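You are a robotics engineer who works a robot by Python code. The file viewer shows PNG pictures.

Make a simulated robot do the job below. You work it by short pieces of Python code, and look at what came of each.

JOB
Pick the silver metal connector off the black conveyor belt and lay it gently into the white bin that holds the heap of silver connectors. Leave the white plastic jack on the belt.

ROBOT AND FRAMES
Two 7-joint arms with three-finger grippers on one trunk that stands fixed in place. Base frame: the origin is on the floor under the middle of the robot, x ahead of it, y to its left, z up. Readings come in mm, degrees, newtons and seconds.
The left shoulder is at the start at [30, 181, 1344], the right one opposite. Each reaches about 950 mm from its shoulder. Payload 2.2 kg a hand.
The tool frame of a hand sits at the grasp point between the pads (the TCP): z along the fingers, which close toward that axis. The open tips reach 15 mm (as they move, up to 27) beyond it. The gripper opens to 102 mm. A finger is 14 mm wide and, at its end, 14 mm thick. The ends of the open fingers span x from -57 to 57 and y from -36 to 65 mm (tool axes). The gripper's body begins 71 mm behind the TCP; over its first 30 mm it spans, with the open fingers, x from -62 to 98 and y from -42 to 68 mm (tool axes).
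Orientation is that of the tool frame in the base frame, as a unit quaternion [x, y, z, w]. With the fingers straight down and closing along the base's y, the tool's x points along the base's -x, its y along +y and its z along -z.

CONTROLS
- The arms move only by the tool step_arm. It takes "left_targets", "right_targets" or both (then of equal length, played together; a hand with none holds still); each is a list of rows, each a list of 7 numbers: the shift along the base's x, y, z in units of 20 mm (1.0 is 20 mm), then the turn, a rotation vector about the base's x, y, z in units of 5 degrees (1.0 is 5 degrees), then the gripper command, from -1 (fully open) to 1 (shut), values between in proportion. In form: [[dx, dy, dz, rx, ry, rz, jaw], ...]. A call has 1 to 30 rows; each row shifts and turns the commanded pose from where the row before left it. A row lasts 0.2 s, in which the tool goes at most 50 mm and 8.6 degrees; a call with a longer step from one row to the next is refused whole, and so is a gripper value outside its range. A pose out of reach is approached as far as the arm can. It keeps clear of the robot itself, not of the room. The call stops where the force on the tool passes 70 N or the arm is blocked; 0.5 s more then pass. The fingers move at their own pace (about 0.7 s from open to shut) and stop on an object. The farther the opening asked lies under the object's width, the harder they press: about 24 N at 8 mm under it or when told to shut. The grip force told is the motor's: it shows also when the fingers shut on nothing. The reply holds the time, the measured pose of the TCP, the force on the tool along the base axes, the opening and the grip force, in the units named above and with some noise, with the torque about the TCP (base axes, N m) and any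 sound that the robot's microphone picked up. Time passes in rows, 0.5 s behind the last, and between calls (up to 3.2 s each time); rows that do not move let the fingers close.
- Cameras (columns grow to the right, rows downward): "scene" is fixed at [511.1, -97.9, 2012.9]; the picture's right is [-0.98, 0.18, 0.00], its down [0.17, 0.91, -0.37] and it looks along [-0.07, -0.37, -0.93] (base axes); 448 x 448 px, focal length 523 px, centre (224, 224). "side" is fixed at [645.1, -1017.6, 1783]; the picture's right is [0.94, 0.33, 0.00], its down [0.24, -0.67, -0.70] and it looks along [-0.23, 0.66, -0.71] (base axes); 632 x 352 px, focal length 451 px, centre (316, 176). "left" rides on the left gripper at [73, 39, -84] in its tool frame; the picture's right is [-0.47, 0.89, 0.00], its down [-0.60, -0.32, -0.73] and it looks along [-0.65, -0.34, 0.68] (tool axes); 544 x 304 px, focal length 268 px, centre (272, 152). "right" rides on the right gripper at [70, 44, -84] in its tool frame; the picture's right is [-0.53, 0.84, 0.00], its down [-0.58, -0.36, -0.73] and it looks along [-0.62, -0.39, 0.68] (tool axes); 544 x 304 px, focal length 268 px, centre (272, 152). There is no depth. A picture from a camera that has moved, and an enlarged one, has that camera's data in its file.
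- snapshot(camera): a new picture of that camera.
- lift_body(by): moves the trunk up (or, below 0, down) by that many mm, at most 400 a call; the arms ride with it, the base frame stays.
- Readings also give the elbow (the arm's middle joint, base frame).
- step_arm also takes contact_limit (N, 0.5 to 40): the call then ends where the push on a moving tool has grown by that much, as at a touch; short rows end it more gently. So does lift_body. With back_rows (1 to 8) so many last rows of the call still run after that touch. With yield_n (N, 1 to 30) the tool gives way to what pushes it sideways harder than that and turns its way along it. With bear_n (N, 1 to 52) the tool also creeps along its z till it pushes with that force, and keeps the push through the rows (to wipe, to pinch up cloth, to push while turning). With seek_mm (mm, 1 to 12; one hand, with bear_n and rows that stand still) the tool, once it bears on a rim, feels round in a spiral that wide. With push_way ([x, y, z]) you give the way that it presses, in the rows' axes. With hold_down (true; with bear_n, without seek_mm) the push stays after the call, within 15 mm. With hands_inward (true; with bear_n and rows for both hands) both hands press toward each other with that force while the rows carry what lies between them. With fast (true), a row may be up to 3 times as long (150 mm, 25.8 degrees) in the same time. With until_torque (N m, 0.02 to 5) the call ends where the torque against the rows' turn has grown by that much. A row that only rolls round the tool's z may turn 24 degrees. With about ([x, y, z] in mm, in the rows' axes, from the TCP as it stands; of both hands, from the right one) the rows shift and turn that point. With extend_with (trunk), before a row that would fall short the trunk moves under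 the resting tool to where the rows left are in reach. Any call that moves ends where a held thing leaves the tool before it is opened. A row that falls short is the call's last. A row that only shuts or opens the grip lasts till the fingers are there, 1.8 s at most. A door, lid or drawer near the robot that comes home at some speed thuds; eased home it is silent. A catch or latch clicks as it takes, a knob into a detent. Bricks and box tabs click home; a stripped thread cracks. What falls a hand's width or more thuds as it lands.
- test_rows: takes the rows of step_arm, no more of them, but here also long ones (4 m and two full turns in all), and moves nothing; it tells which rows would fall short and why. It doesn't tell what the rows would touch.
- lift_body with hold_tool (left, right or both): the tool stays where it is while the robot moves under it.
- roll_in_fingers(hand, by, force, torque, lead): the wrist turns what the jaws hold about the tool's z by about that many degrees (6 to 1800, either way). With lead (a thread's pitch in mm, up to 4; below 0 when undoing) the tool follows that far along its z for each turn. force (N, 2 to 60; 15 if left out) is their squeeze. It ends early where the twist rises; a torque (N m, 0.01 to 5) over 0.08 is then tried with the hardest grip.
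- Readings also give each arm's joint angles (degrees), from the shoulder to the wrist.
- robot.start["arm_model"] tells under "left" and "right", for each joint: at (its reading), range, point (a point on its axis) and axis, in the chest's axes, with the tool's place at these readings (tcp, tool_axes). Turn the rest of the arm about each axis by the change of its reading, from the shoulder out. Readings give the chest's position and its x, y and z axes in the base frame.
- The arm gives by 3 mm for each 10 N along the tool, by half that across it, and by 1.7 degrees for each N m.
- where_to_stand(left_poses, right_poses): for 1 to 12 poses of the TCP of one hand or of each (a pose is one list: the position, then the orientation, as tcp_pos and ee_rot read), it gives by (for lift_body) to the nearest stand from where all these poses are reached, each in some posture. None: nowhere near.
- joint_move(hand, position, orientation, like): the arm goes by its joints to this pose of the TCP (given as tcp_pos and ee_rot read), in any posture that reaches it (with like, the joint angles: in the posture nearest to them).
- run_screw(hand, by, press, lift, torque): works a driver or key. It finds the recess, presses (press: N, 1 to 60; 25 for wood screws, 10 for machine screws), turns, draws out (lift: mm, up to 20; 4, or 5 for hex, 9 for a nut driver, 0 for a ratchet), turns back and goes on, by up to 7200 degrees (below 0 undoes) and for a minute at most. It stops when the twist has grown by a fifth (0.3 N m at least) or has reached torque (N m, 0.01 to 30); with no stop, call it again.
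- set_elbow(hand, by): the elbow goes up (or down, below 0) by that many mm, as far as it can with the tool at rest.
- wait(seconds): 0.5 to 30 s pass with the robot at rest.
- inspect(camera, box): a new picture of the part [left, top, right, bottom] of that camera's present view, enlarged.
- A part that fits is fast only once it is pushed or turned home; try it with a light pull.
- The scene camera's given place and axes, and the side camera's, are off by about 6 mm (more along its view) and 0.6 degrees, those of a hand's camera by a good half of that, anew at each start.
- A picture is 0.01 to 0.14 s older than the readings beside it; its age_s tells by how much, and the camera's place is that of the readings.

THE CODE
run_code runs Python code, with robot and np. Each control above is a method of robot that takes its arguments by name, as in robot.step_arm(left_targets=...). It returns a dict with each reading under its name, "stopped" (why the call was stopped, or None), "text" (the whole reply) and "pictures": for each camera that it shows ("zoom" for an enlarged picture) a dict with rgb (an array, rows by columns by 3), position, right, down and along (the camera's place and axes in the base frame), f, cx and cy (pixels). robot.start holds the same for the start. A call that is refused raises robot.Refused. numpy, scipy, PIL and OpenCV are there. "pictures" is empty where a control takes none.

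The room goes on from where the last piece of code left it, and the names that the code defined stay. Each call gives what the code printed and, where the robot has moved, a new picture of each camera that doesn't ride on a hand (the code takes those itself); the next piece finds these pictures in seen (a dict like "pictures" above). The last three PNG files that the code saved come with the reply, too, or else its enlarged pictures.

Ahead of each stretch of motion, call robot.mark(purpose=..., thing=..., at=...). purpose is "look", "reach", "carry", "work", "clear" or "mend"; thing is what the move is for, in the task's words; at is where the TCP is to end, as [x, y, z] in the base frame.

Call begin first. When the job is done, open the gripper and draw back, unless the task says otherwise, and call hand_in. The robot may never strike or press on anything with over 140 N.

Request:
begin()

```text
The code runs in /workdir/runs/start0.
time_s: 0.0
left_tcp_pos: [597.1, -27.3, 1283.1]
left_ee_rot: [0.0, 1.0, 0.001, -0.002]
left_wrist_force: [-0.2, 0.3, 0.7]
left_torque: [0.0, -0.02, -0.03]
left_opening: 100.0
left_grasp_force: 0.1
left_joint angles: [-24.1, 49.8, -6.4, 77.0, -19.6, 69.2, 32.6]
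left_elbow: [301.6, 148.4, 1603.1]
right_tcp_pos: [326.9, -467.7, 1321.4]
right_ee_rot: [0.0, 1.0, 0.001, -0.001]
right_wrist_force: [0.5, -0.5, -0.5]
right_torque: [0.01, -0.07, -0.02]
right_opening: 99.6
right_grasp_force: 0.0
right_joint angles: [33.6, -14.8, 21.5, 101.2, -18.8, 61.9, -26.2]
right_elbow: [39.1, -310.1, 1682.1]
trunk travel left (down, up): [-429.0, 111.0]
chest position: [2.9, -1.7, 1343.0]
chest axes: [[1.0, -0.0004, -0.0027], [0.0004, 1.0, 0.0015], [0.0027, -0.0015, 1.0]]
at 0 s; pictures: scene, side
```

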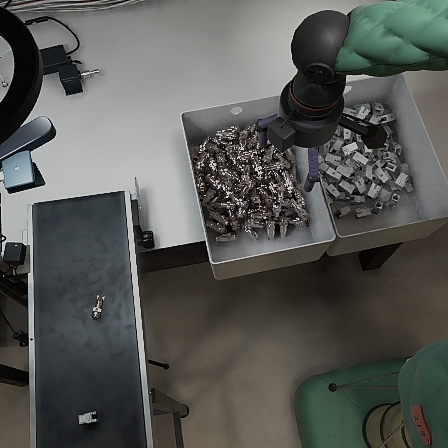

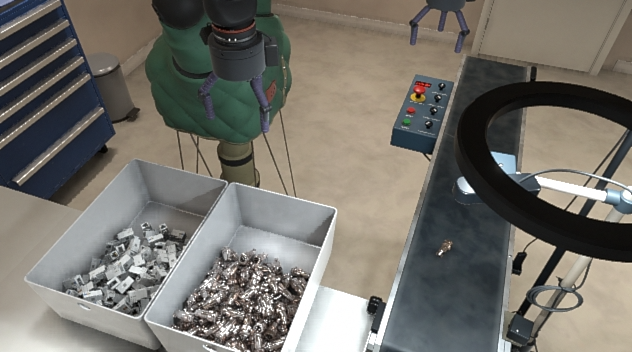

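```python
from PIL import Image
print(robot.start.keys())
print(robot.start['arm_model'])
P=robot.start['pictures']
for k,v in P.items(): print(k,{a:b for a,b in v.items() if a!='rgb'})
def save(p,n,s=1):
    im=Image.fromarray(np.asarray(p['rgb']).astype('uint8'))
    if s!=1: im=im.resize((int(im.width*s),int(im.height*s)),Image.LANCZOS)
    im.save(n)
z1=robot.inspect(camera='scene',box=[68,277,128,337])['pictures']['zoom']
z2=robot.inspect(camera='side',box=[415,218,475,278])['pictures']['zoom']
for z in (z1,z2): print(z['rgb'].shape,{a:b for a,b in z.items() if a!='rgb'})
save(z1,'a.png');save(z2,'b.png')
```

```text
dict_keys(['stopped', 'text', 'time_s', 'left_tcp_pos', 'left_ee_rot', 'left_wrist_force', 'left_torque', 'left_opening', 'left_grasp_force', 'left_joint angles', 'left_elbow', 'right_tcp_pos', 'right_ee_rot', 'right_wrist_force', 'right_torque', 'right_opening', 'right_grasp_force', 'right_joint angles', 'right_elbow', 'trunk travel left (down, up)', 'chest position', 'chest axes', 'pictures', 'arm_model'])
{'left': {'at': [-24.06, 49.77, -6.43, 77.01, -19.59, 69.17, 32.58], 'range': [[-129.0, 129.0], [-84.0, 118.0], [-26.0, 95.0], [2.0, 147.0], [-164.0, 164.0], [-115.0, 115.0], [-172.0, 172.0]], 'point': [[26.8, 125.6, -156.1], [26.4, 183.2, 1.1], [156.5, 170.2, 135.1], [298.8, 148.3, 260.7], [403.5, 96.5, 255.4], [588.9, -22.0, 172.8], [589.2, -22.2, 102.8]], 'axis': [[-0.0025, 0.3443, 0.9389], [0.4085, 0.8573, -0.3133], [0.4085, 0.8573, -0.3133], [0.4085, 0.8573, -0.3133], [-0.7889, 0.5042, 0.3513], [0.5388, 0.8424, 0.0007], [-0.0043, 0.0019, 1.0]], 'slides': [False, False, False, False, False, False, False], 'tcp': [589.9, -22.5, -55.7], 'tool_axes': [[-1.0, 0.0004, -0.0043], [0.0004, 1.0, -0.0019], [0.0043, -0.0019, -1.0]]}, 'right': {'at': [33.61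, -14.77, 21.46, 101.18, -18.84, 61.94, -26.17], 'range': [[-129.0, 129.0], [-84.0, 118.0], [-26.0, 95.0], [2.0, 147.0], [-164.0, 164.0], [-115.0, 115.0], [-172.0, 172.0]], 'point': [[26.8, -122.1, -155.8], [26.4, -179.3, 1.7], [-13.9, -216.3, 180.7], [35.3, -309.2, 340.2], [132.8, -370.8, 320.5], [319.3, -462.6, 210.9], [319.6, -462.7, 140.9]], 'axis': [[0.0025, 0.3415, -0.9399], [0.5528, 0.7828, 0.2859], [0.5528, 0.7828, 0.2859], [0.5528, 0.7828, 0.2859], [0.7939, -0.3903, -0.4662], [0.4414, 0.8973, 0.0003], [0.0044, -0.0018, -1.0]], 'slides': [False, False, False, False, False, False, False], 'tcp': [320.3, -463.0, -17.6], 'tool_axes': [[-1.0, 0.0004, -0.0044], [0.0004, 1.0, -0.0018], [0.0044, -0.0018, -1.0]]}}
scene {'position': array([ 511.1,  -97.9, 2012.9]), 'right': array([-0.9828,  0.1845,  0.    ]), 'down': array([ 0.1712,  0.9116, -0.3739]), 'along': array([-0.069 , -0.3674, -0.9275]), 'f': 522.7, 'cx': 224.0, 'cy': 224.0, 'age_s': 0.097}
right {'position': array([ 257.3, -421.3, 1405.9]), 'right': array([5.341e-01, 8.454e-01, 4.000e-04]), 'down': array([ 0.5784, -0.3659,  0.7291]), 'along': array([ 0.6166, -0.3891, -0.6844]), 'f': 268.2, 'cx': 272.0, 'cy': 152.0, 'age_s': 0.053}
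left {'position': array([ 524.5,   12.5, 1366.4]), 'right': array([ 4.662e-01,  8.848e-01, -5.000e-04]), 'down': array([ 0.6049, -0.3183,  0.7299]), 'along': array([ 0.6456, -0.3405, -0.6836]), 'f': 268.2, 'cx': 272.0, 'cy': 152.0, 'age_s': 0.036}
side {'position': array([  645.1, -1017.6,  1783. ]), 'right': array([0.9433, 0.3319, 0.    ]), 'down': array([ 0.2354, -0.6692, -0.7048]), 'along': array([-0.2339,  0.6649, -0.7094]), 'f': 450.6, 'cx': 316.0, 'cy': 176.0, 'age_s': 0.058}
(448, 448, 3) {'position': array([ 511.1,  -97.9, 2012.9]), 'right': array([-0.9828,  0.1845,  0.    ]), 'down': array([ 0.1712,  0.9116, -0.3739]), 'along': array([-0.069 , -0.3674, -0.9275]), 'f': 3902.5, 'cx': 1164.8, 'cy': -395.7, 'age_s': 0.097}
(352, 632, 3) {'position': array([  645.1, -1017.6,  1783. ]), 'right': array([0.9433, 0.3319, 0.    ]), 'down': array([ 0.2354, -0.6692, -0.7048]), 'along': array([-0.2339,  0.6649, -0.7094]), 'f': 2643.6, 'cx': -440.8, 'cy': -246.4, 'age_s': 0.058}
at 0 s; pictures: a.png, b.png
```

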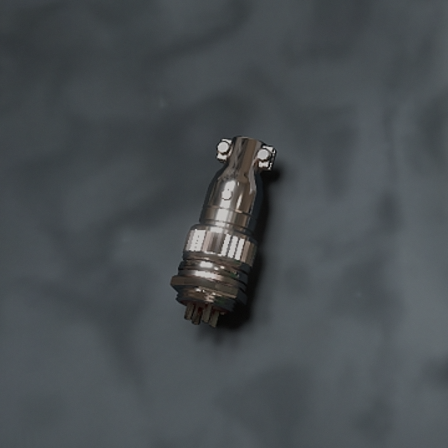

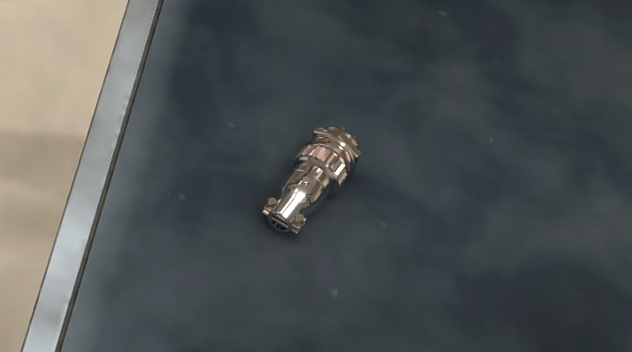

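```python
def ray(p,u,v):
    d=np.array(p['along'])+np.array(p['right'])*(u-p['cx'])/p['f']+np.array(p['down'])*(v-p['cy'])/p['f']
    return np.array(p['position'],float),d/np.linalg.norm(d)
def tri(*rs):
    A=np.zeros((3,3));b=np.zeros(3)
    for o,d in rs:
        M=np.eye(3)-np.outer(d,d);A+=M;b+=M@o
    x=np.linalg.solve(A,b)
    return x.round(1),[round(float(np.linalg.norm(np.cross(x-o,d))),1) for o,d in rs]
def atz(p,u,v,z):
    o,d=ray(p,u,v);return (o+d*(z-o[2])/d[2]).round(1)
def proj(p,x):
    d=np.array(x)-p['position'];w=d@p['along']
    return (round(p['cx']+p['f']*(d@p['right'])/w,1),round(p['cy']+p['f']*(d@p['down'])/w,1))
print('ring',tri(ray(z1,220,246),ray(z2,323,165)))
print('screwA',tri(ray(z1,223,147),ray(z2,299,219)))
print('screwB',tri(ray(z1,264,154),ray(z2,272,202)))
print('nut',tri(ray(z1,209,287),ray(z2,337,143)))
S=P['scene'];D=P['side']
print('bin corners',tri(ray(S,213,264),ray(D,336,209)),tri(ray(S,334,239),ray(D,231,183)))
l=robot.snapshot(camera='left');print(l['text'])
save(l['pictures']['left'],'a.png',2)
r=robot.snapshot(camera='right')
save(r['pictures']['right'],'b.png',2)
s=robot.snapshot(camera='scene')
save(s['pictures']['scene'],'c.png',2)
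```

```text
ring (array([ 718.3, -372.3,  977.8]), [0.9, 0.9])
screwA (array([ 714.1, -399.3,  977.7]), [0.1, 0.1])
screwB (array([ 703.5, -395.2,  977.9]), [0.2, 0.2])
nut (array([ 721.8, -361.4,  979.1]), [0.7, 0.7])
bin corners (array([ 475.2, -404. , 1042.5]), [0.2, 0.2]) (array([ 229.1, -410.8, 1044.4]), [2.3, 2.3])
taken
at 0 s; pictures: a.png, b.png, c.png
```

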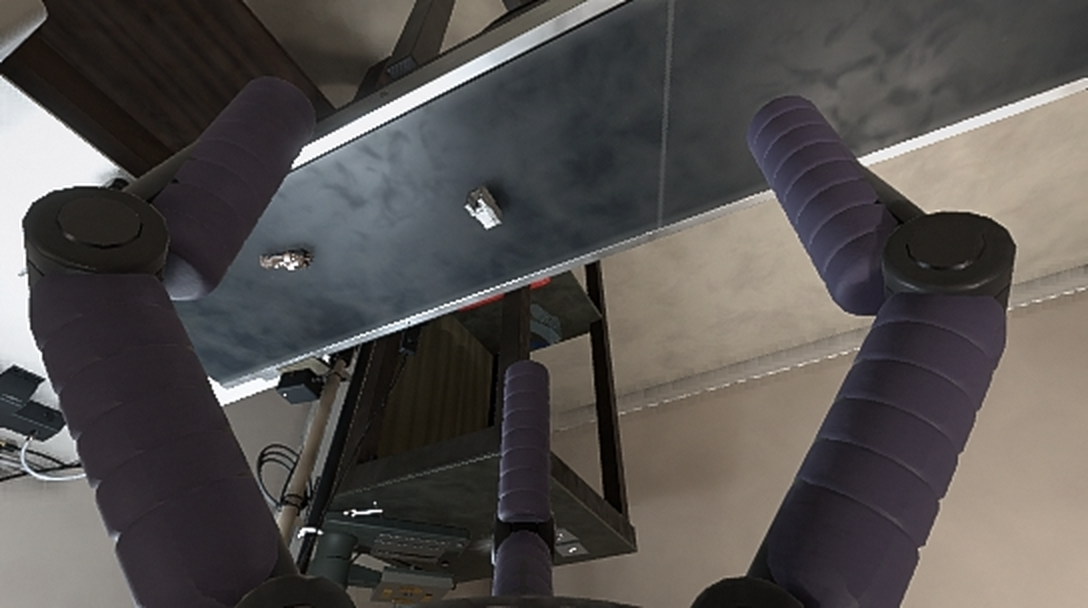

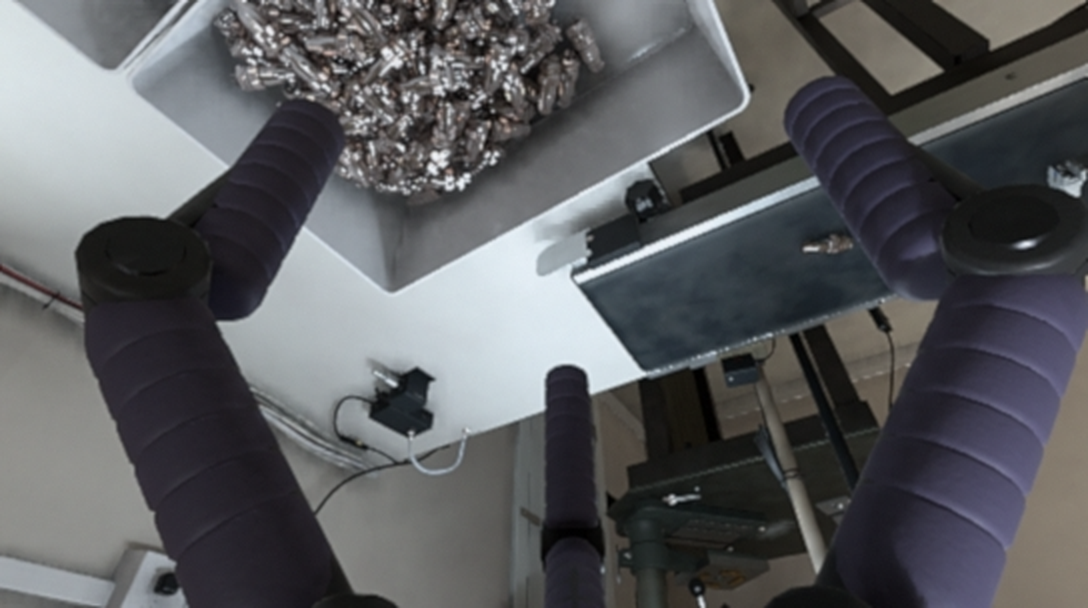

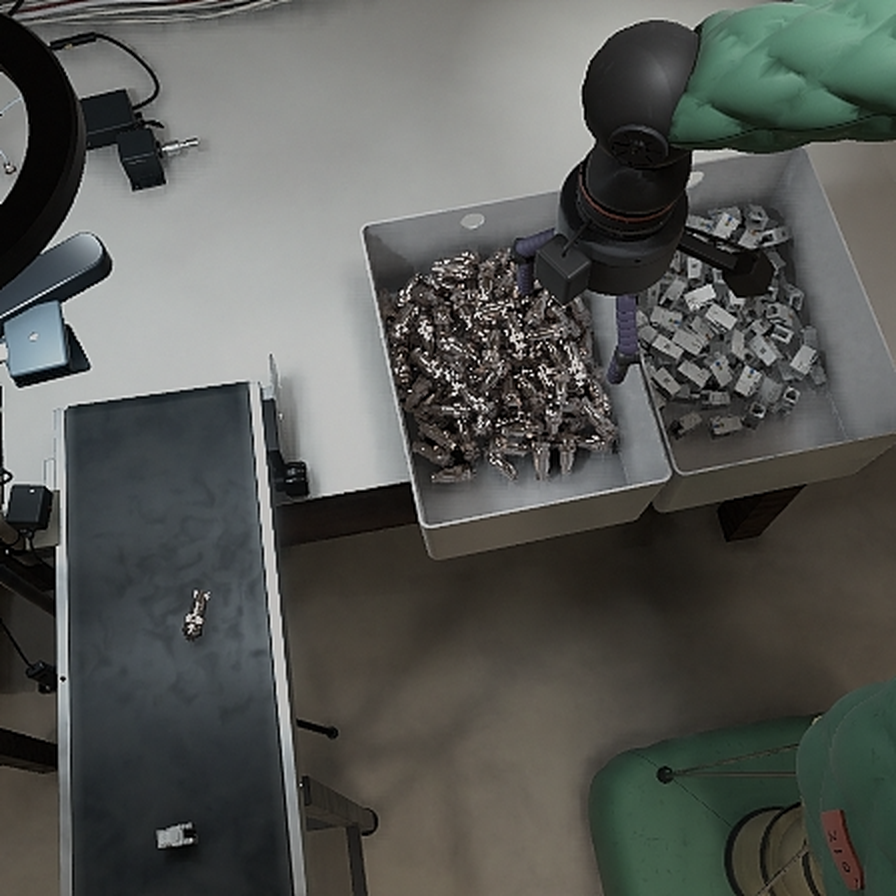

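```python
z3=robot.inspect(camera='scene',box=[0,0,220,220])['pictures']['zoom']
z4=robot.inspect(camera='side',box=[330,70,632,280])['pictures']['zoom']
z5=robot.inspect(camera='left',box=[105,108,185,153])['pictures']['zoom']
save(z3,'a.png',2);save(z4,'b.png',2);save(z5,'c.png',2)
```

```text
at 0 s; pictures: a.png, b.png, c.png
```

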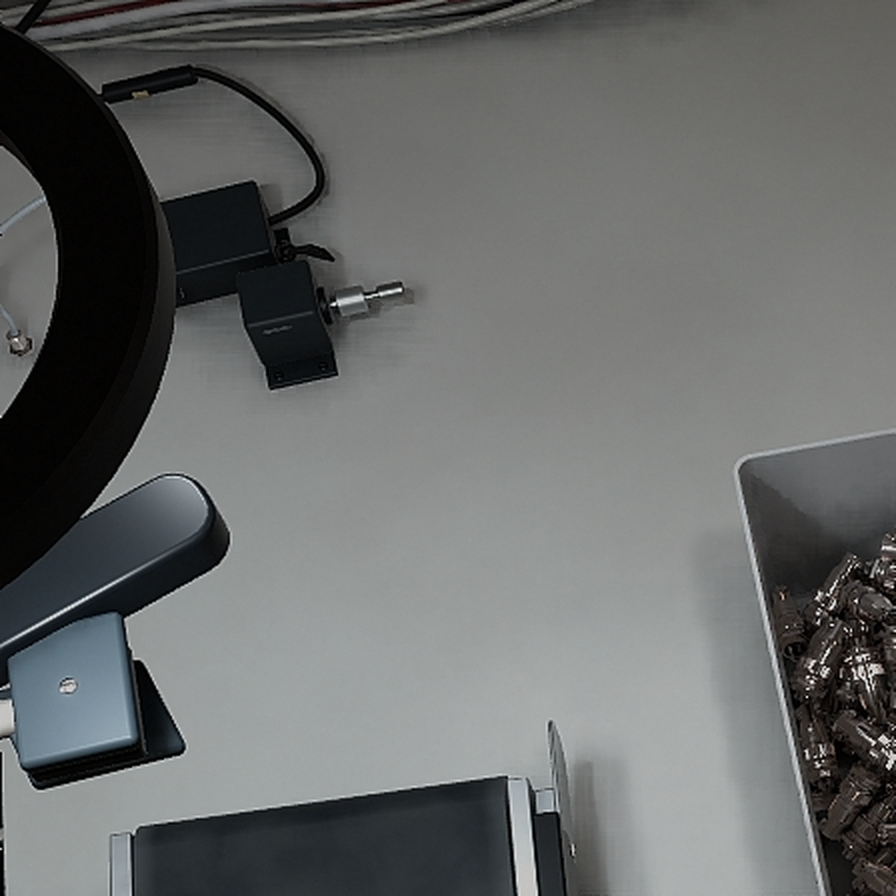

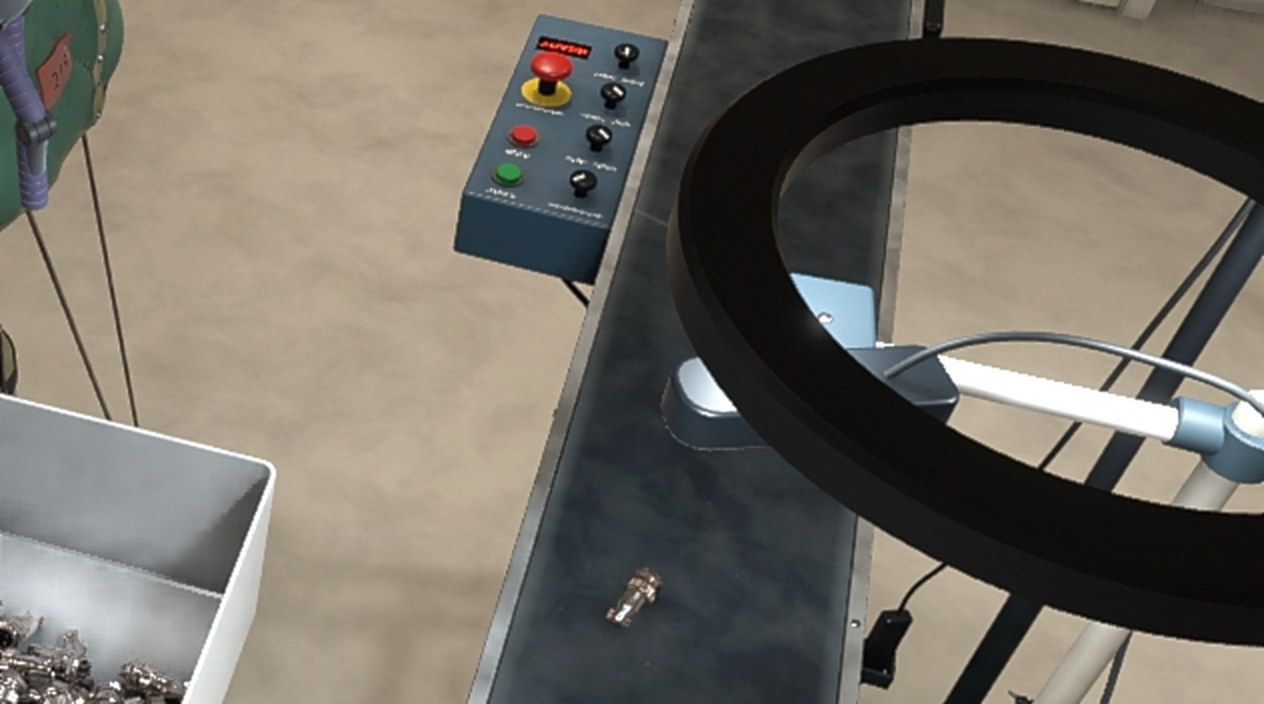

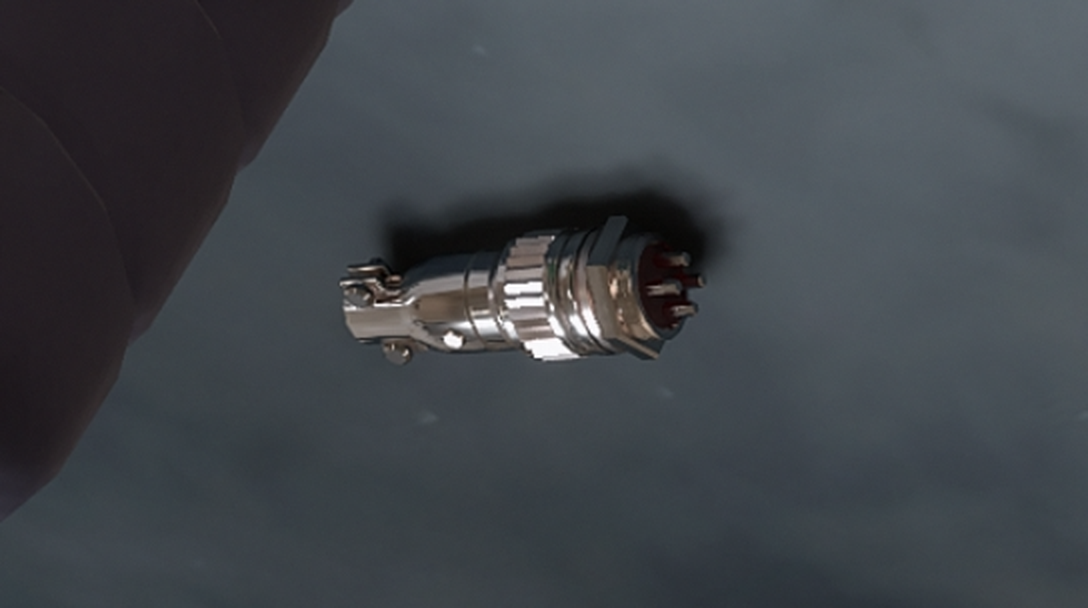

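```python
print('blue screw',tri(ray(z3,68/2,686/2),ray(z4,825/2,318/2)))
print('bar end',tri(ray(z3,185/2,505/2),ray(z4,705/2,385/2)))
print('screwA 3',tri(ray(z1,223,147),ray(z2,299,219),ray(z5,397/2,354/2)))
print('screwB 3',tri(ray(z1,264,154),ray(z2,272,202),ray(z5,357/2,295/2)))
print('set screw',tri(ray(z1,227,194),ray(z2,303,184),ray(z5,453/2,340/2)))
print('ring 3',tri(ray(z1,220,247),ray(z2,323,165),ray(z5,535/2,296/2)))
print('nut 3',tri(ray(z1,209,287),ray(z2,337,143),ray(z5,622/2,288/2)))
# ring lamp: fit a level circle to outer upper edge
from scipy.optimize import least_squares
pts=[(z3,0,25),(z3,100,97),(z3,150,190),(z3,158,270),(z3,120,380),(z4,930,40),(z4,760,85),(z4,685,190),(z4,720,310),(z4,850,440),(z4,1100,560),(z4,1264,100)]
def res(q): return [np.linalg.norm((lambda o,d:o+d*(q[2]-o[2])/d[2])(*ray(p,u/2,v/2))[:2]-q[:2])-q[3] for p,u,v in pts]
f=least_squares(res,[800,-600,1400,120]);print('lamp',f.x,f.fun.round(1))
z6=robot.inspect(camera='scene',box=[170,100,340,270])['pictures']['zoom']
z7=robot.inspect(camera='side',box=[130,230,350,352])['pictures']['zoom']
z8=robot.inspect(camera='right',box=[100,0,310,117])['pictures']['zoom']
save(z6,'a.png',2);save(z7,'b.png',2);save(z8,'c.png',2)
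for u,v in [(213,264),(334,239),(181,114)]: print(atz(S,u,v,1043))
```

```text
blue screw (array([ 738.3, -501.5, 1346.3]), [0.0, 0.0])
bar end (array([ 693.2, -564.6, 1352.5]), [1.5, 1.5])
screwA 3 (array([ 715.5, -398.8,  977.9]), [1.6, 1.4, 3.0])
screwB 3 (array([ 704.9, -394.7,  978. ]), [1.7, 1.2, 2.8])
set screw (array([ 714.9, -385. ,  981.6]), [1.5, 2.1, 3.5])
ring 3 (array([ 718.8, -371.9,  977.8]), [1.4, 0.3, 1.1])
nut 3 (array([ 722.8, -360.6,  978. ]), [1.9, 0.3, 2.0])
lamp [ 792.10003701 -587.39417254 1465.83377846  126.86505859] [-0.4  1.1  1.8  2.1 -0.4 -2.3 -1.5  0.1 -0.7 -1.3 -0.3  1.7]
[ 475.4 -403.8 1043. ]
[ 231.  -410.5 1043. ]
[ 483.5 -754.3 1043. ]
at 0 s; pictures: a.png, b.png, c.png
```

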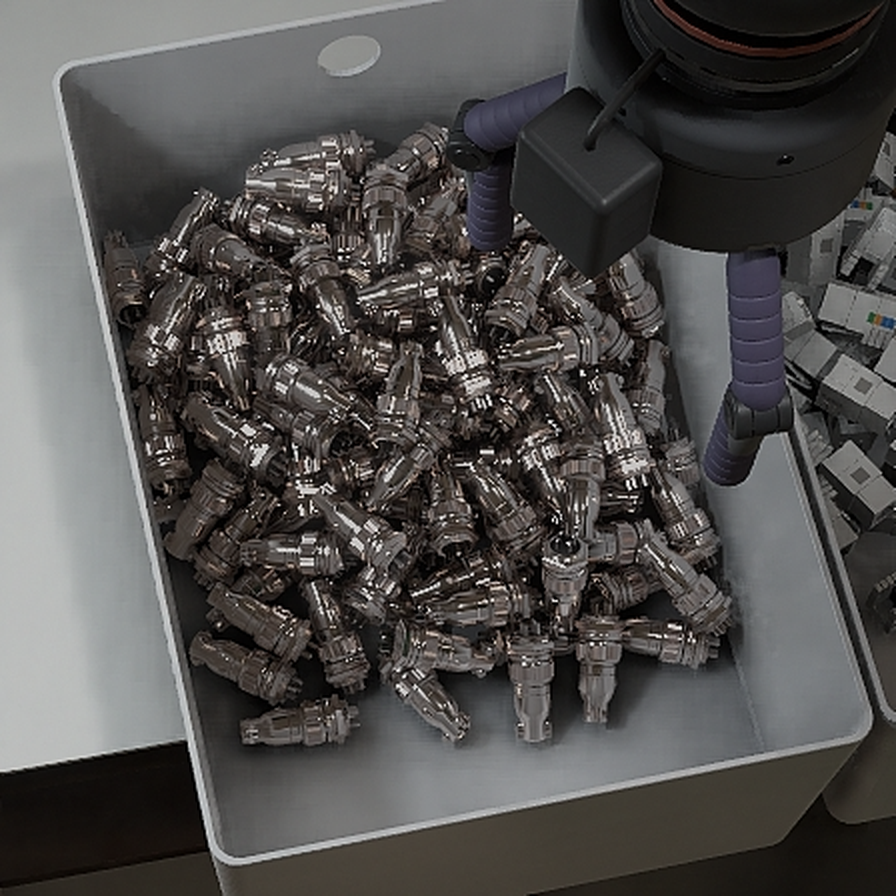

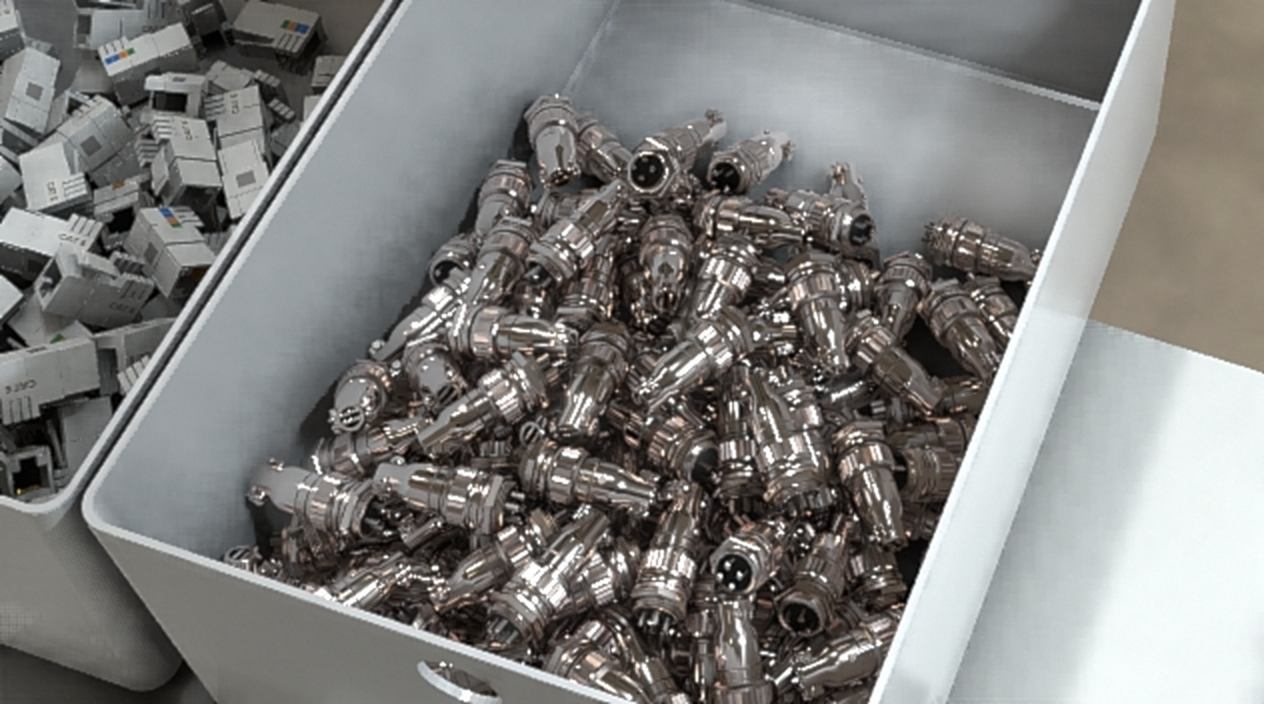

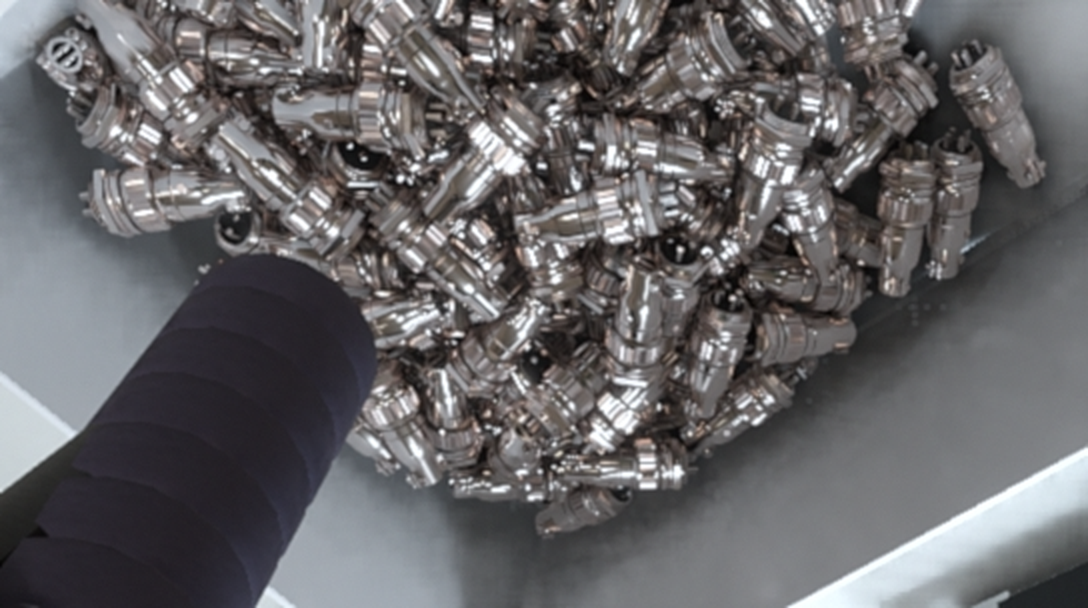

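```python
from scipy.spatial.transform import Rotation as Ro
h=lambda p,u,v:ray(p,u/2,v/2)
print('A',tri(h(z6,318,722),h(z7,965,243),h(z8,990,95)))
print('B',tri(h(z6,398,405),h(z7,715,345),h(z8,503,145)))
print('D',tri(h(z6,372,540),h(z7,815,285),h(z8,778,150)))
print('E',tri(h(z6,568,348),h(z7,492,332)))
print('F',tri(h(z6,470,368),h(z7,603,352)))
print('plate',atz(z3,185/2,750/2,1320),atz(z3,35/2,788/2,1320))
print('rail',atz(S,137,310,972),atz(S,32,310,972))
def bez(ps,n,ease=True):
    ps=np.array(ps,float);t=np.linspace(0,1,400)
    from math import comb
    k=len(ps)-1
    c=sum(comb(k,i)*((1-t)**(k-i)*t**i)[:,None]*ps[i] for i in range(k+1))
    L=np.r_[0,np.cumsum(np.linalg.norm(np.diff(c,axis=0),axis=1))]
    u=np.linspace(0,1,n+1);s=(1-np.cos(np.pi*u))/2 if ease else u
    return np.stack([np.interp(s*L[-1],L,c[:,j]) for j in range(3)],1),s
def rows(ps,n,rv=(0,0,0),j0=-1,j1=None,ease=True):
    pts,s=bez(ps,n,ease);j1=j0 if j1 is None else j1
    return [[*map(float,(pts[i+1]-pts[i])/20),*map(float,np.array(rv)*(s[i+1]-s[i])/5),float(j0+(j1-j0)*s[i+1])] for i in range(n)]
p0=np.array(robot.start['right_tcp_pos'])
pre=np.array([712,-377,1050.])
R1=rows([p0,[520,-390,1270],[712,-377,1190],pre],18,(0,0,10.8),-1,-0.18)
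print(max(np.linalg.norm(r[:3])*20 for r in R1))
print(robot.test_rows(right_targets=R1+[[0,0,-2.7,0,0,0,-0.18]])['text'])
```

```text
A (array([ 423.5, -496.9,  914.3]), [3.4, 5.8, 8.7])
B (array([ 358.4, -611.6,  969.6]), [7.3, 11.3, 16.4])
D (array([ 388.7, -557. ,  954.6]), [4.1, 5.1, 8.7])
E (array([ 289.5, -626.3,  970.9]), [0.8, 0.8])
F (array([ 332.8, -622.6,  975.4]), [0.1, 0.1])
plate [ 706.6 -483.2 1320. ] [ 760.5 -477.8 1320. ]
rail [ 640.3 -359.   972. ] [ 848.1 -398.   972. ]
44.5402592299333
every row is in reach
at 0 s; pictures: scene, side
```

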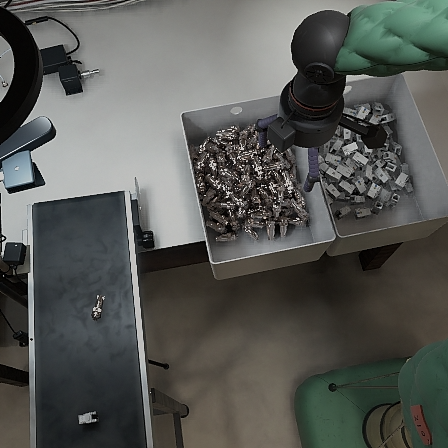

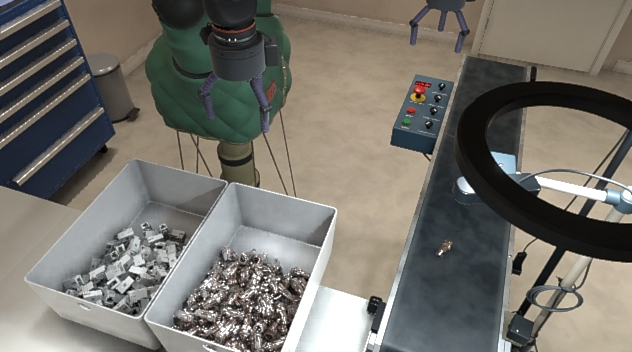

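```python
robot.mark(purpose='reach',thing='silver metal connector',at=[712,-377,997])
r=robot.step_arm(right_targets=R1)
print(r['text'])
H1=robot.snapshot(camera='right')['pictures']['right']
save(H1,'a.png',2)
print(proj(H1,[717,-377,978]))
u,v=proj(H1,[717,-377,978])
v=max(v,45)
H1z=robot.inspect(camera='right',box=[int(u-80),int(v-45),int(u+80),int(v+45)])['pictures']['zoom']
save(H1z,'b.png',2)
D1=robot.inspect(camera='side',box=[390,195,510,263])['pictures']['zoom']
save(D1,'c.png',2)
```

```text
time_s: 5.1
left_tcp_pos: [597.2, -27.1, 1283.2]
left_ee_rot: [0.0, 1.0, 0.001, -0.002]
left_wrist_force: [-0.8, 0.0, 0.7]
left_torque: [-0.02, 0.02, -0.03]
left_opening: 100.0
left_grasp_force: 0.1
left_joint angles: [-24.2, 49.5, -6.4, 77.3, -19.7, 69.1, 32.7]
left_elbow: [301.8, 144.9, 1605.0]
right_tcp_pos: [709.4, -373.8, 1052.2]
right_ee_rot: [-0.094, 0.996, 0.001, -0.001]
right_wrist_force: [-0.2, -0.2, 0.5]
right_torque: [0.0, 0.04, 0.02]
right_opening: 58.1
right_grasp_force: 0.0
right_joint angles: [16.5, 67.8, 7.6, 32.7, -20.7, 67.3, -20.2]
right_elbow: [378.3, -303.7, 1384.4]
right joints allow a turn about the tool's z of: [190.0, -150.0]
trunk travel left (down, up): [-429.0, 111.0]
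chest position: [5.2, -1.0, 1343.6]
chest axes: [[1.0, 0.0, -0.0041], [0.0, 1.0, 0.0013], [0.0041, -0.0013, 1.0]]
(np.float64(271.0), np.float64(67.7))
at 5 s; pictures: scene, side, a.png, b.png, c.png
```

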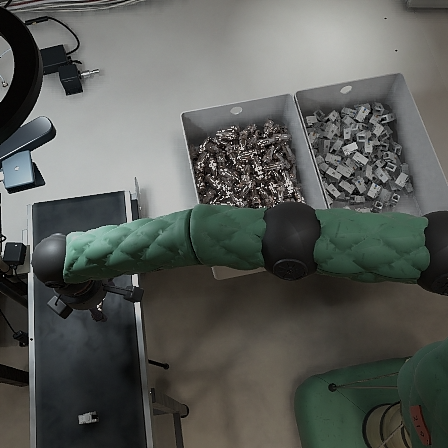

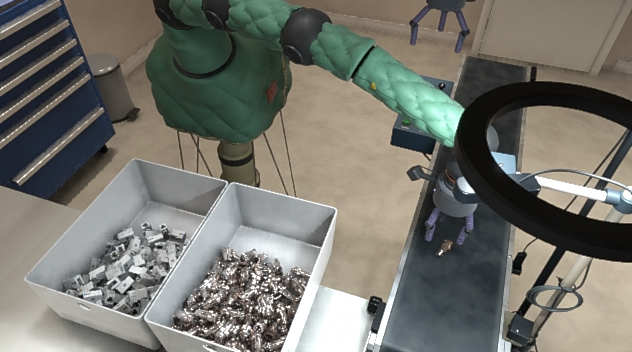

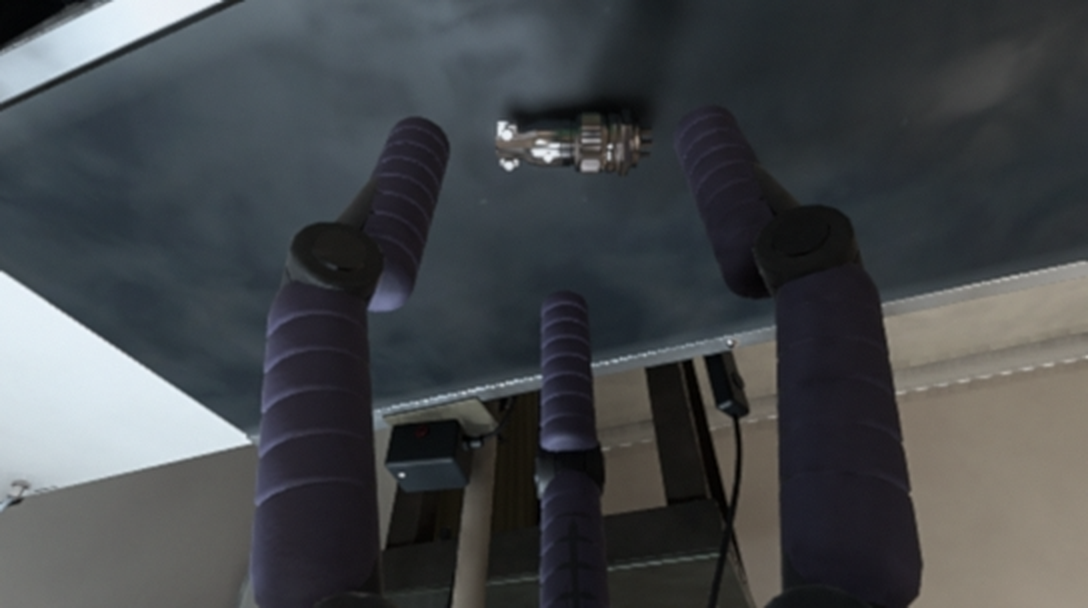

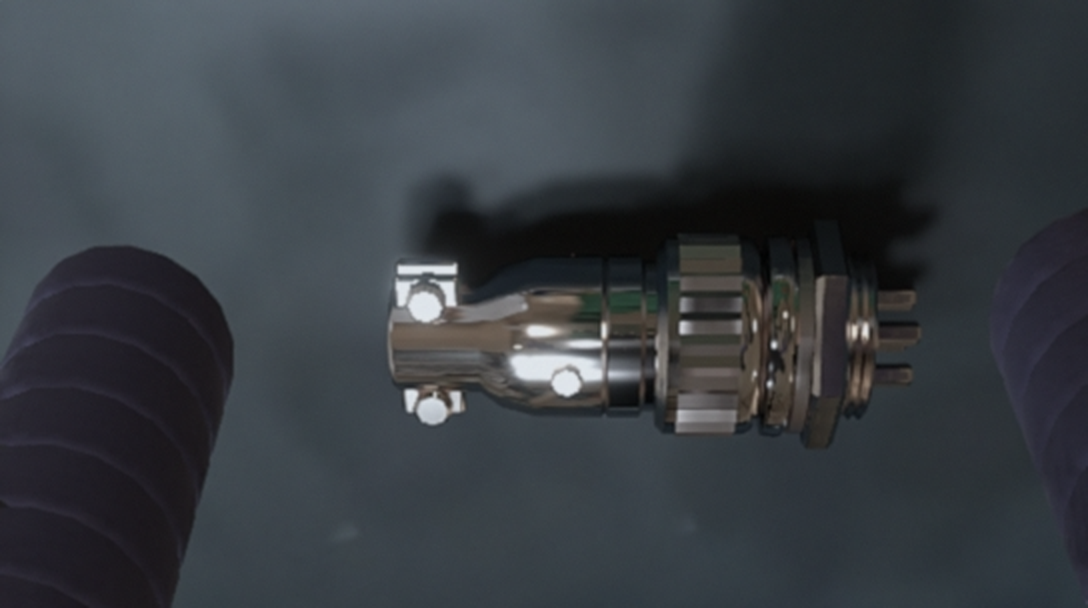

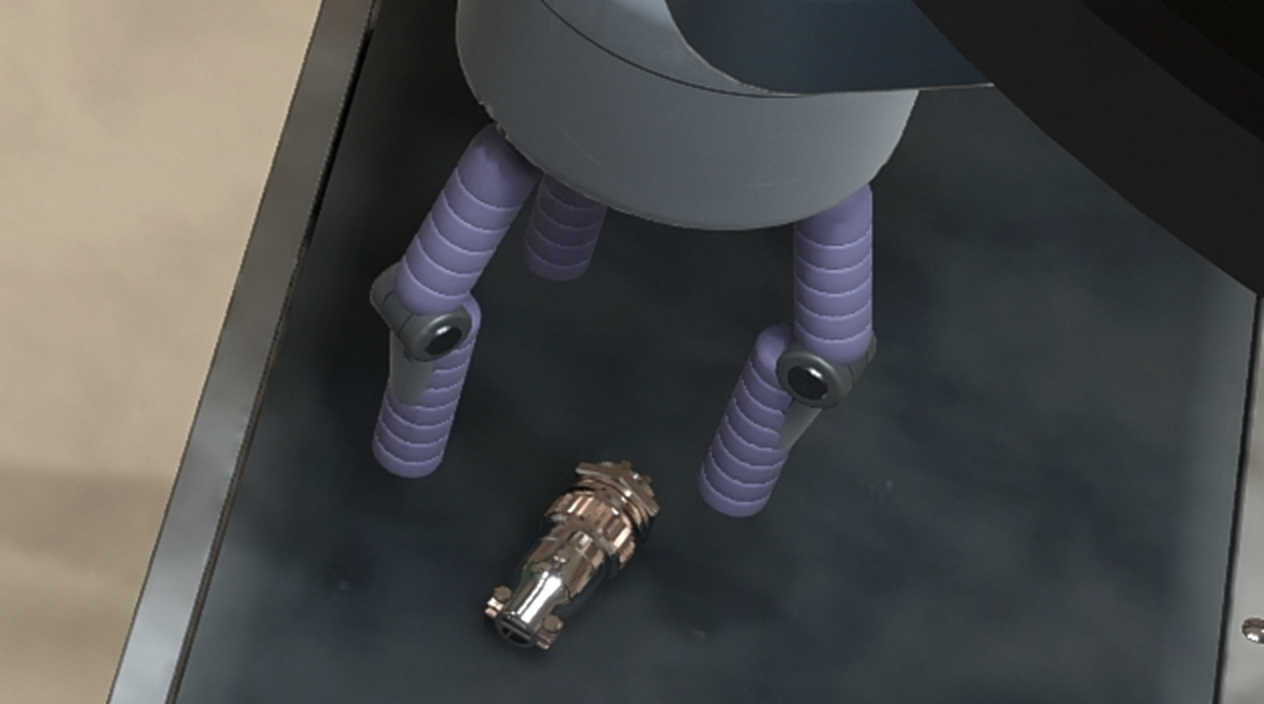

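```python
def tips(r,dep,op=None):
    Rm=Ro.from_quat(r['right_ee_rot']).as_matrix();rr=(r['right_opening'] if op is None else op)/2+7
    return [np.array(r['right_tcp_pos'])+Rm@np.array([rr*np.cos(a),rr*np.sin(a),dep]) for a in np.radians([-30,90,210])]
r1=r
for dep in (16,18,20):
    print(dep,[tuple(2*np.array(proj(H1,t))) for t in tips(r,dep)],[tuple(2*np.array(proj(D1,t))) for t in tips(r,dep)])
print(tips(r,18))
print('f0',tri(h(H1,418,147),h(D1,408,442)))
print('f1',tri(h(H1,708,137),h(D1,557,248)))
print('f2',tri(h(H1,565,313),h(D1,734,482)))
print('sA',tri(h(H1z,433,408),h(D1,553,624)))
print('sB',tri(h(H1z,427,305),h(D1,502,593)))
print('ring',tri(h(H1z,710,333),h(D1,590,535)))
print('speck1',tri(h(H1z,345,532),h(D1,700,635)))
print(H1['position'],H1['right'],H1['along'])
T1=robot.inspect(camera='right',box=[160,35,410,175])['pictures']['zoom']
im=np.clip((T1['rgb']/255.)**0.6*255,0,255);save({'rgb':im},'a.png',2)
```

```text
16 [(np.float64(394.8), np.float64(168.2)), (np.float64(686.6), np.float64(158.2)), (np.float64(547.8), np.float64(327.4))] [(np.float64(447.8), np.float64(402.6)), (np.float64(593.0), np.float64(214.2)), (np.float64(767.0), np.float64(440.6))]
18 [(np.float64(396.6), np.float64(163.0)), (np.float64(685.0), np.float64(153.2)), (np.float64(547.8), np.float64(322.2))] [(np.float64(446.0), np.float64(408.6)), (np.float64(591.0), np.float64(220.4)), (np.float64(764.6), np.float64(446.6))]
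20 [(np.float64(398.2), np.float64(158.0)), (np.float64(683.2), np.float64(148.2)), (np.float64(547.8), np.float64(317.0))] [(np.float64(444.2), np.float64(414.8)), (np.float64(589.0), np.float64(226.6)), (np.float64(762.2), np.float64(452.6))]
[array([ 682.06412221, -397.31525089, 1034.21708418]), array([ 702.61633495, -338.35415975, 1034.27859388]), array([ 743.40192328, -385.63325649, 1034.10453776])]
f0 (array([ 680.8, -396.7, 1023.1]), [4.4, 4.4])
f1 (array([ 701.3, -335. , 1025.1]), [5.1, 5.1])
f2 (array([ 743.7, -384.4, 1025.8]), [5.4, 5.4])
sA (array([ 719.4, -393.6,  975.1]), [5.0, 5.0])
sB (array([ 708.5, -389.5,  975.2]), [5.3, 5.3])
ring (array([ 723.5, -365.6,  972.2]), [5.0, 5.0])
speck1 (array([ 736.6, -402. ,  985.1]), [7.0, 7.0])
[ 633.8 -344.2 1136.6] [0.3646 0.9312 0.0026] [ 0.6802 -0.2644 -0.6836]
at 5 s; pictures: a.png
```

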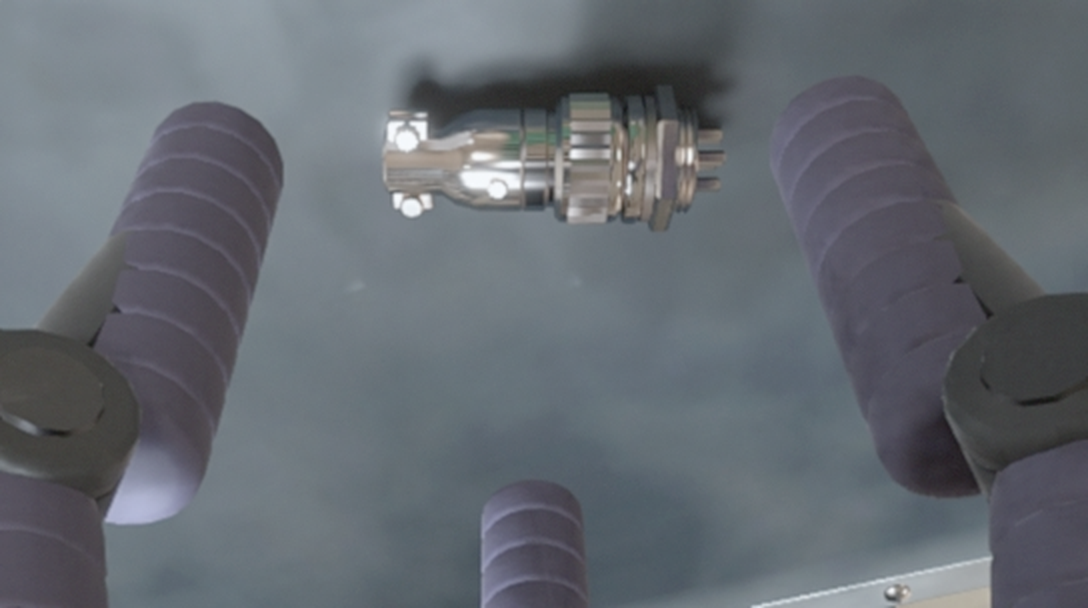

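```python
r0=robot.start
R0=P['right'];L0=P['left']
def pose(r,hand): return np.array(r[hand+'_tcp_pos']),Ro.from_quat(r[hand+'_ee_rot']).as_matrix()
def corr(p,c):
    B=np.stack([p['right'],p['down'],p['along']],1)
    B2=B@Ro.from_rotvec(np.radians(c[3:6])).as_matrix()
    q=dict(p);q['position']=p['position']+B@c[:3];q['right'],q['down'],q['along']=B2.T
    return q
def pr(p,x):
    d=np.array(x)-p['position'];w=d@p['along']
    return np.array([p['cx']+p['f']*(d@p['right'])/w,p['cy']+p['f']*(d@p['down'])/w]),w
obs={ # name:[(cam,pic,u,v,sigma mm)]
'sA':[(0,z1,223,147,.5),(1,z2,299,219,.5),(2,z5,198.5,177,.7),(3,H1z,216.5,204,.4)],
'sB':[(0,z1,264,154,.5),(1,z2,272,202,.5),(2,z5,178.5,147.5,.7),(3,H1z,213.5,152.5,.4)],
'set':[(0,z1,227,194,.5),(1,z2,303,184,.8),(2,z5,226.5,170,.7),(3,H1z,283.5,190.5,.4)],
'ring':[(0,z1,220,248,1),(1,z2,323,165,1),(2,z5,267.5,148,1),(3,H1z,355,166.5,.5)],
'nut':[(0,z1,209,289,1),(1,z2,337,146,1.5),(2,z5,311,144,1),(3,H1z,413,167,.5)],
'c1':[(0,z6,112,430,2),(1,z4,135,232,2),(3,R0,373,50,2)],
'c2':[(0,z6,30,34,2),(3,R0,196,146,2)],
'c3':[(0,z6,433,367,2),(1,D,231,183,3)],
'A':[(0,z6,159,361,2),(1,z7,482.5,121.5,2),(3,z8,495,47.5,2)],
'B':[(0,z6,199,202.5,2),(1,z7,357.5,172.5,2),(3,z8,251.5,72.5,2)],
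'D':[(0,z6,186,270,2),(1,z7,407.5,142.5,2),(3,z8,389,75,2)],
}
names=list(obs)
X0=np.array([tri(*[ray(p,u,v) for c,p,u,v,s in obs[n]])[0] for n in names])
fobs=[(3,T1,0,224/2,160/2),(3,T1,1,840/2,141/2),(3,T1,2,532/2,528/2),(1,D1,0,204,221),(1,D1,1,278.5,124),(1,D1,2,367,241)]
def res(q):
    C=q[:24].reshape(4,6);dep=q[24];op=q[25];X=q[26:].reshape(-1,3);o=[]
    for i,n in enumerate(names):
        for c,p,u,v,s in obs[n]:
            uv,w=pr(corr(p,C[c]),X[i]);o+=list((uv-[u,v])*w/p['f']/s)
    T=tips(r1,dep,op)
    for c,p,i,u,v in fobs:
        uv,w=pr(corr(p,C[c]),T[i]);o+=list((uv-[u,v])*w/p['f']/.5)
    for c in range(4):
        k=1 if c<2 else .6
        o+=list(C[c]/(k*np.array([6,6,9,.6,.6,.6])))
    o+=[(dep-20)/2,(op-58.1)/1]
    return o
f=least_squares(res,np.r_[np.zeros(24),20,58.1,X0.ravel()])
C=f.x[:24].reshape(4,6);print(C.round(2),f.x[24:26],'rms',np.sqrt(np.mean(f.fun**2)),np.abs(f.fun).max())
cov=np.linalg.inv(f.jac.T@f.jac);sd=np.sqrt(np.diag(cov))
X=dict(zip(names,f.x[26:].reshape(-1,3)))
for i,n in enumerate(names): print(n,X[n].round(1),sd[26+3*i:29+3*i].round(1))
Hc=corr(H1z,C[3]);w=pr(Hc,X['ring'])[1];k=w/Hc['f']/2
print('mm/px',k,'len',(920-388)*k,'s of ear,body,ring,nut',[(np.array(a)-388)*k for a in [(397,460),(520,655),(660,760),(812,845),(875,920)]])
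```

```text
[[ -1.08  -1.27 -14.79  -0.3    0.     0.62]
 [ -3.15  -3.18  -9.82   0.09   0.35  -0.23]
 [  1.65   1.43  -0.36  -0.14   0.06  -0.  ]
 [ -6.4    0.3   -0.21  -0.31   0.45  -0.  ]] [21.75036147 60.03692816] rms 1.483879662013333 8.82455172184187
sA [ 720.  -395.5  982. ] [0.4 0.5 1.9]
sB [ 709.4 -391.4  982.2] [0.4 0.4 1.9]
set [ 719.6 -381.3  986.1] [0.5 0.5 2. ]
ring [ 723.  -368.   981.5] [0.6 0.5 2.1]
nut [ 727.4 -357.5  980.8] [0.7 0.6 2.2]
c1 [ 478.4 -399.8 1048.5] [1.6 1.7 3.2]
c2 [ 483.8 -739.4 1059.1] [2.8 4.8 5.6]
c3 [ 228.6 -403.4 1041.7] [3.  2.9 5.4]
A [ 425.6 -495.5  914.8] [1.8 2.  4.1]
B [ 357.9 -610.1  970.3] [2.  2.2 4. ]
D [ 390.  -556.   955.9] [1.9 2.1 4. ]
mm/px 0.0954946638821597 len 50.80316118530896 s of ear,body,ring,nut [array([0.85945197, 6.8756158 ]), array([12.60529563, 25.49707526]), array([25.97454858, 35.52401496]), array([40.48973749, 43.64106139]), array([46.50590131, 50.80316119])]
at 5 s; pictures: none, as the robot has not moved
```

```python
lab=[]
for n in names:
    for c,*_ in obs[n]: lab+=[f'{n}{c}u',f'{n}{c}v']
for c,p,i,u,v in fobs: lab+=[f'f{i}c{c}u',f'f{i}c{c}v']
lab+=[f'prior{i}' for i in range(26)]
print([(l,round(x,1)) for l,x in zip(lab,f.fun) if abs(x)>1.8])
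f2=least_squares(res,f.x,loss='soft_l1')
print([(l,round(x,1)) for l,x in zip(lab,f2.fun) if abs(x)>1.8])
C=f2.x[:24].reshape(4,6);print(C.round(2),f2.x[24:26])
X=dict(zip(names,f2.x[26:].reshape(-1,3)))
for n in names: print(n,X[n].round(1))
D2=robot.inspect(camera='side',box=[418,225,478,259])['pictures']['zoom']
save(D2,'a.png',2)
L2=robot.inspect(camera='left',box=[70,90,210,168])['pictures']['zoom']
save(L2,'b.png',2)
S2=robot.inspect(camera='scene',box=[55,265,130,340])['pictures']['zoom']
save(S2,'c.png',2)
```

```text
[('set1u', np.float64(1.9)), ('c20v', np.float64(2.4)), ('c23u', np.float64(-2.0)), ('B0u', np.float64(3.7)), ('B1u', np.float64(-6.5)), ('B1v', np.float64(2.0)), ('B3u', np.float64(8.8)), ('B3v', np.float64(3.4)), ('D3u', np.float64(-2.2)), ('f1c3u', np.float64(1.9)), ('prior25', np.float64(1.9))]
[('ring2u', np.float64(2.1)), ('B1u', np.float64(-4.3)), ('B3u', np.float64(15.4)), ('B3v', np.float64(7.4)), ('f2c3v', np.float64(-1.9))]
[[-0.33 -0.54 -3.06 -0.32 -0.19  0.58]
 [ 0.8  -1.41  4.55  0.06  0.34 -0.42]
 [ 1.04  1.74 -0.05 -0.16  0.04 -0.03]
 [-5.23  1.63 -0.99 -0.07  0.01  0.  ]] [21.00546681 59.56079057]
sA [ 719.7 -395.4  983.4]
sB [ 709.2 -391.3  983.5]
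set [ 719.4 -381.3  987.3]
ring [ 722.8 -368.   982.4]
nut [ 727.  -357.6  982.1]
c1 [ 480.5 -400.2 1046.3]
c2 [ 485.7 -744.2 1051.3]
c3 [ 234.6 -403.8 1041. ]
A [ 427.6 -495.1  913. ]
B [ 367.4 -604.1  973.9]
D [ 392.1 -555.3  954.1]
at 5 s; pictures: a.png, b.png, c.png
```

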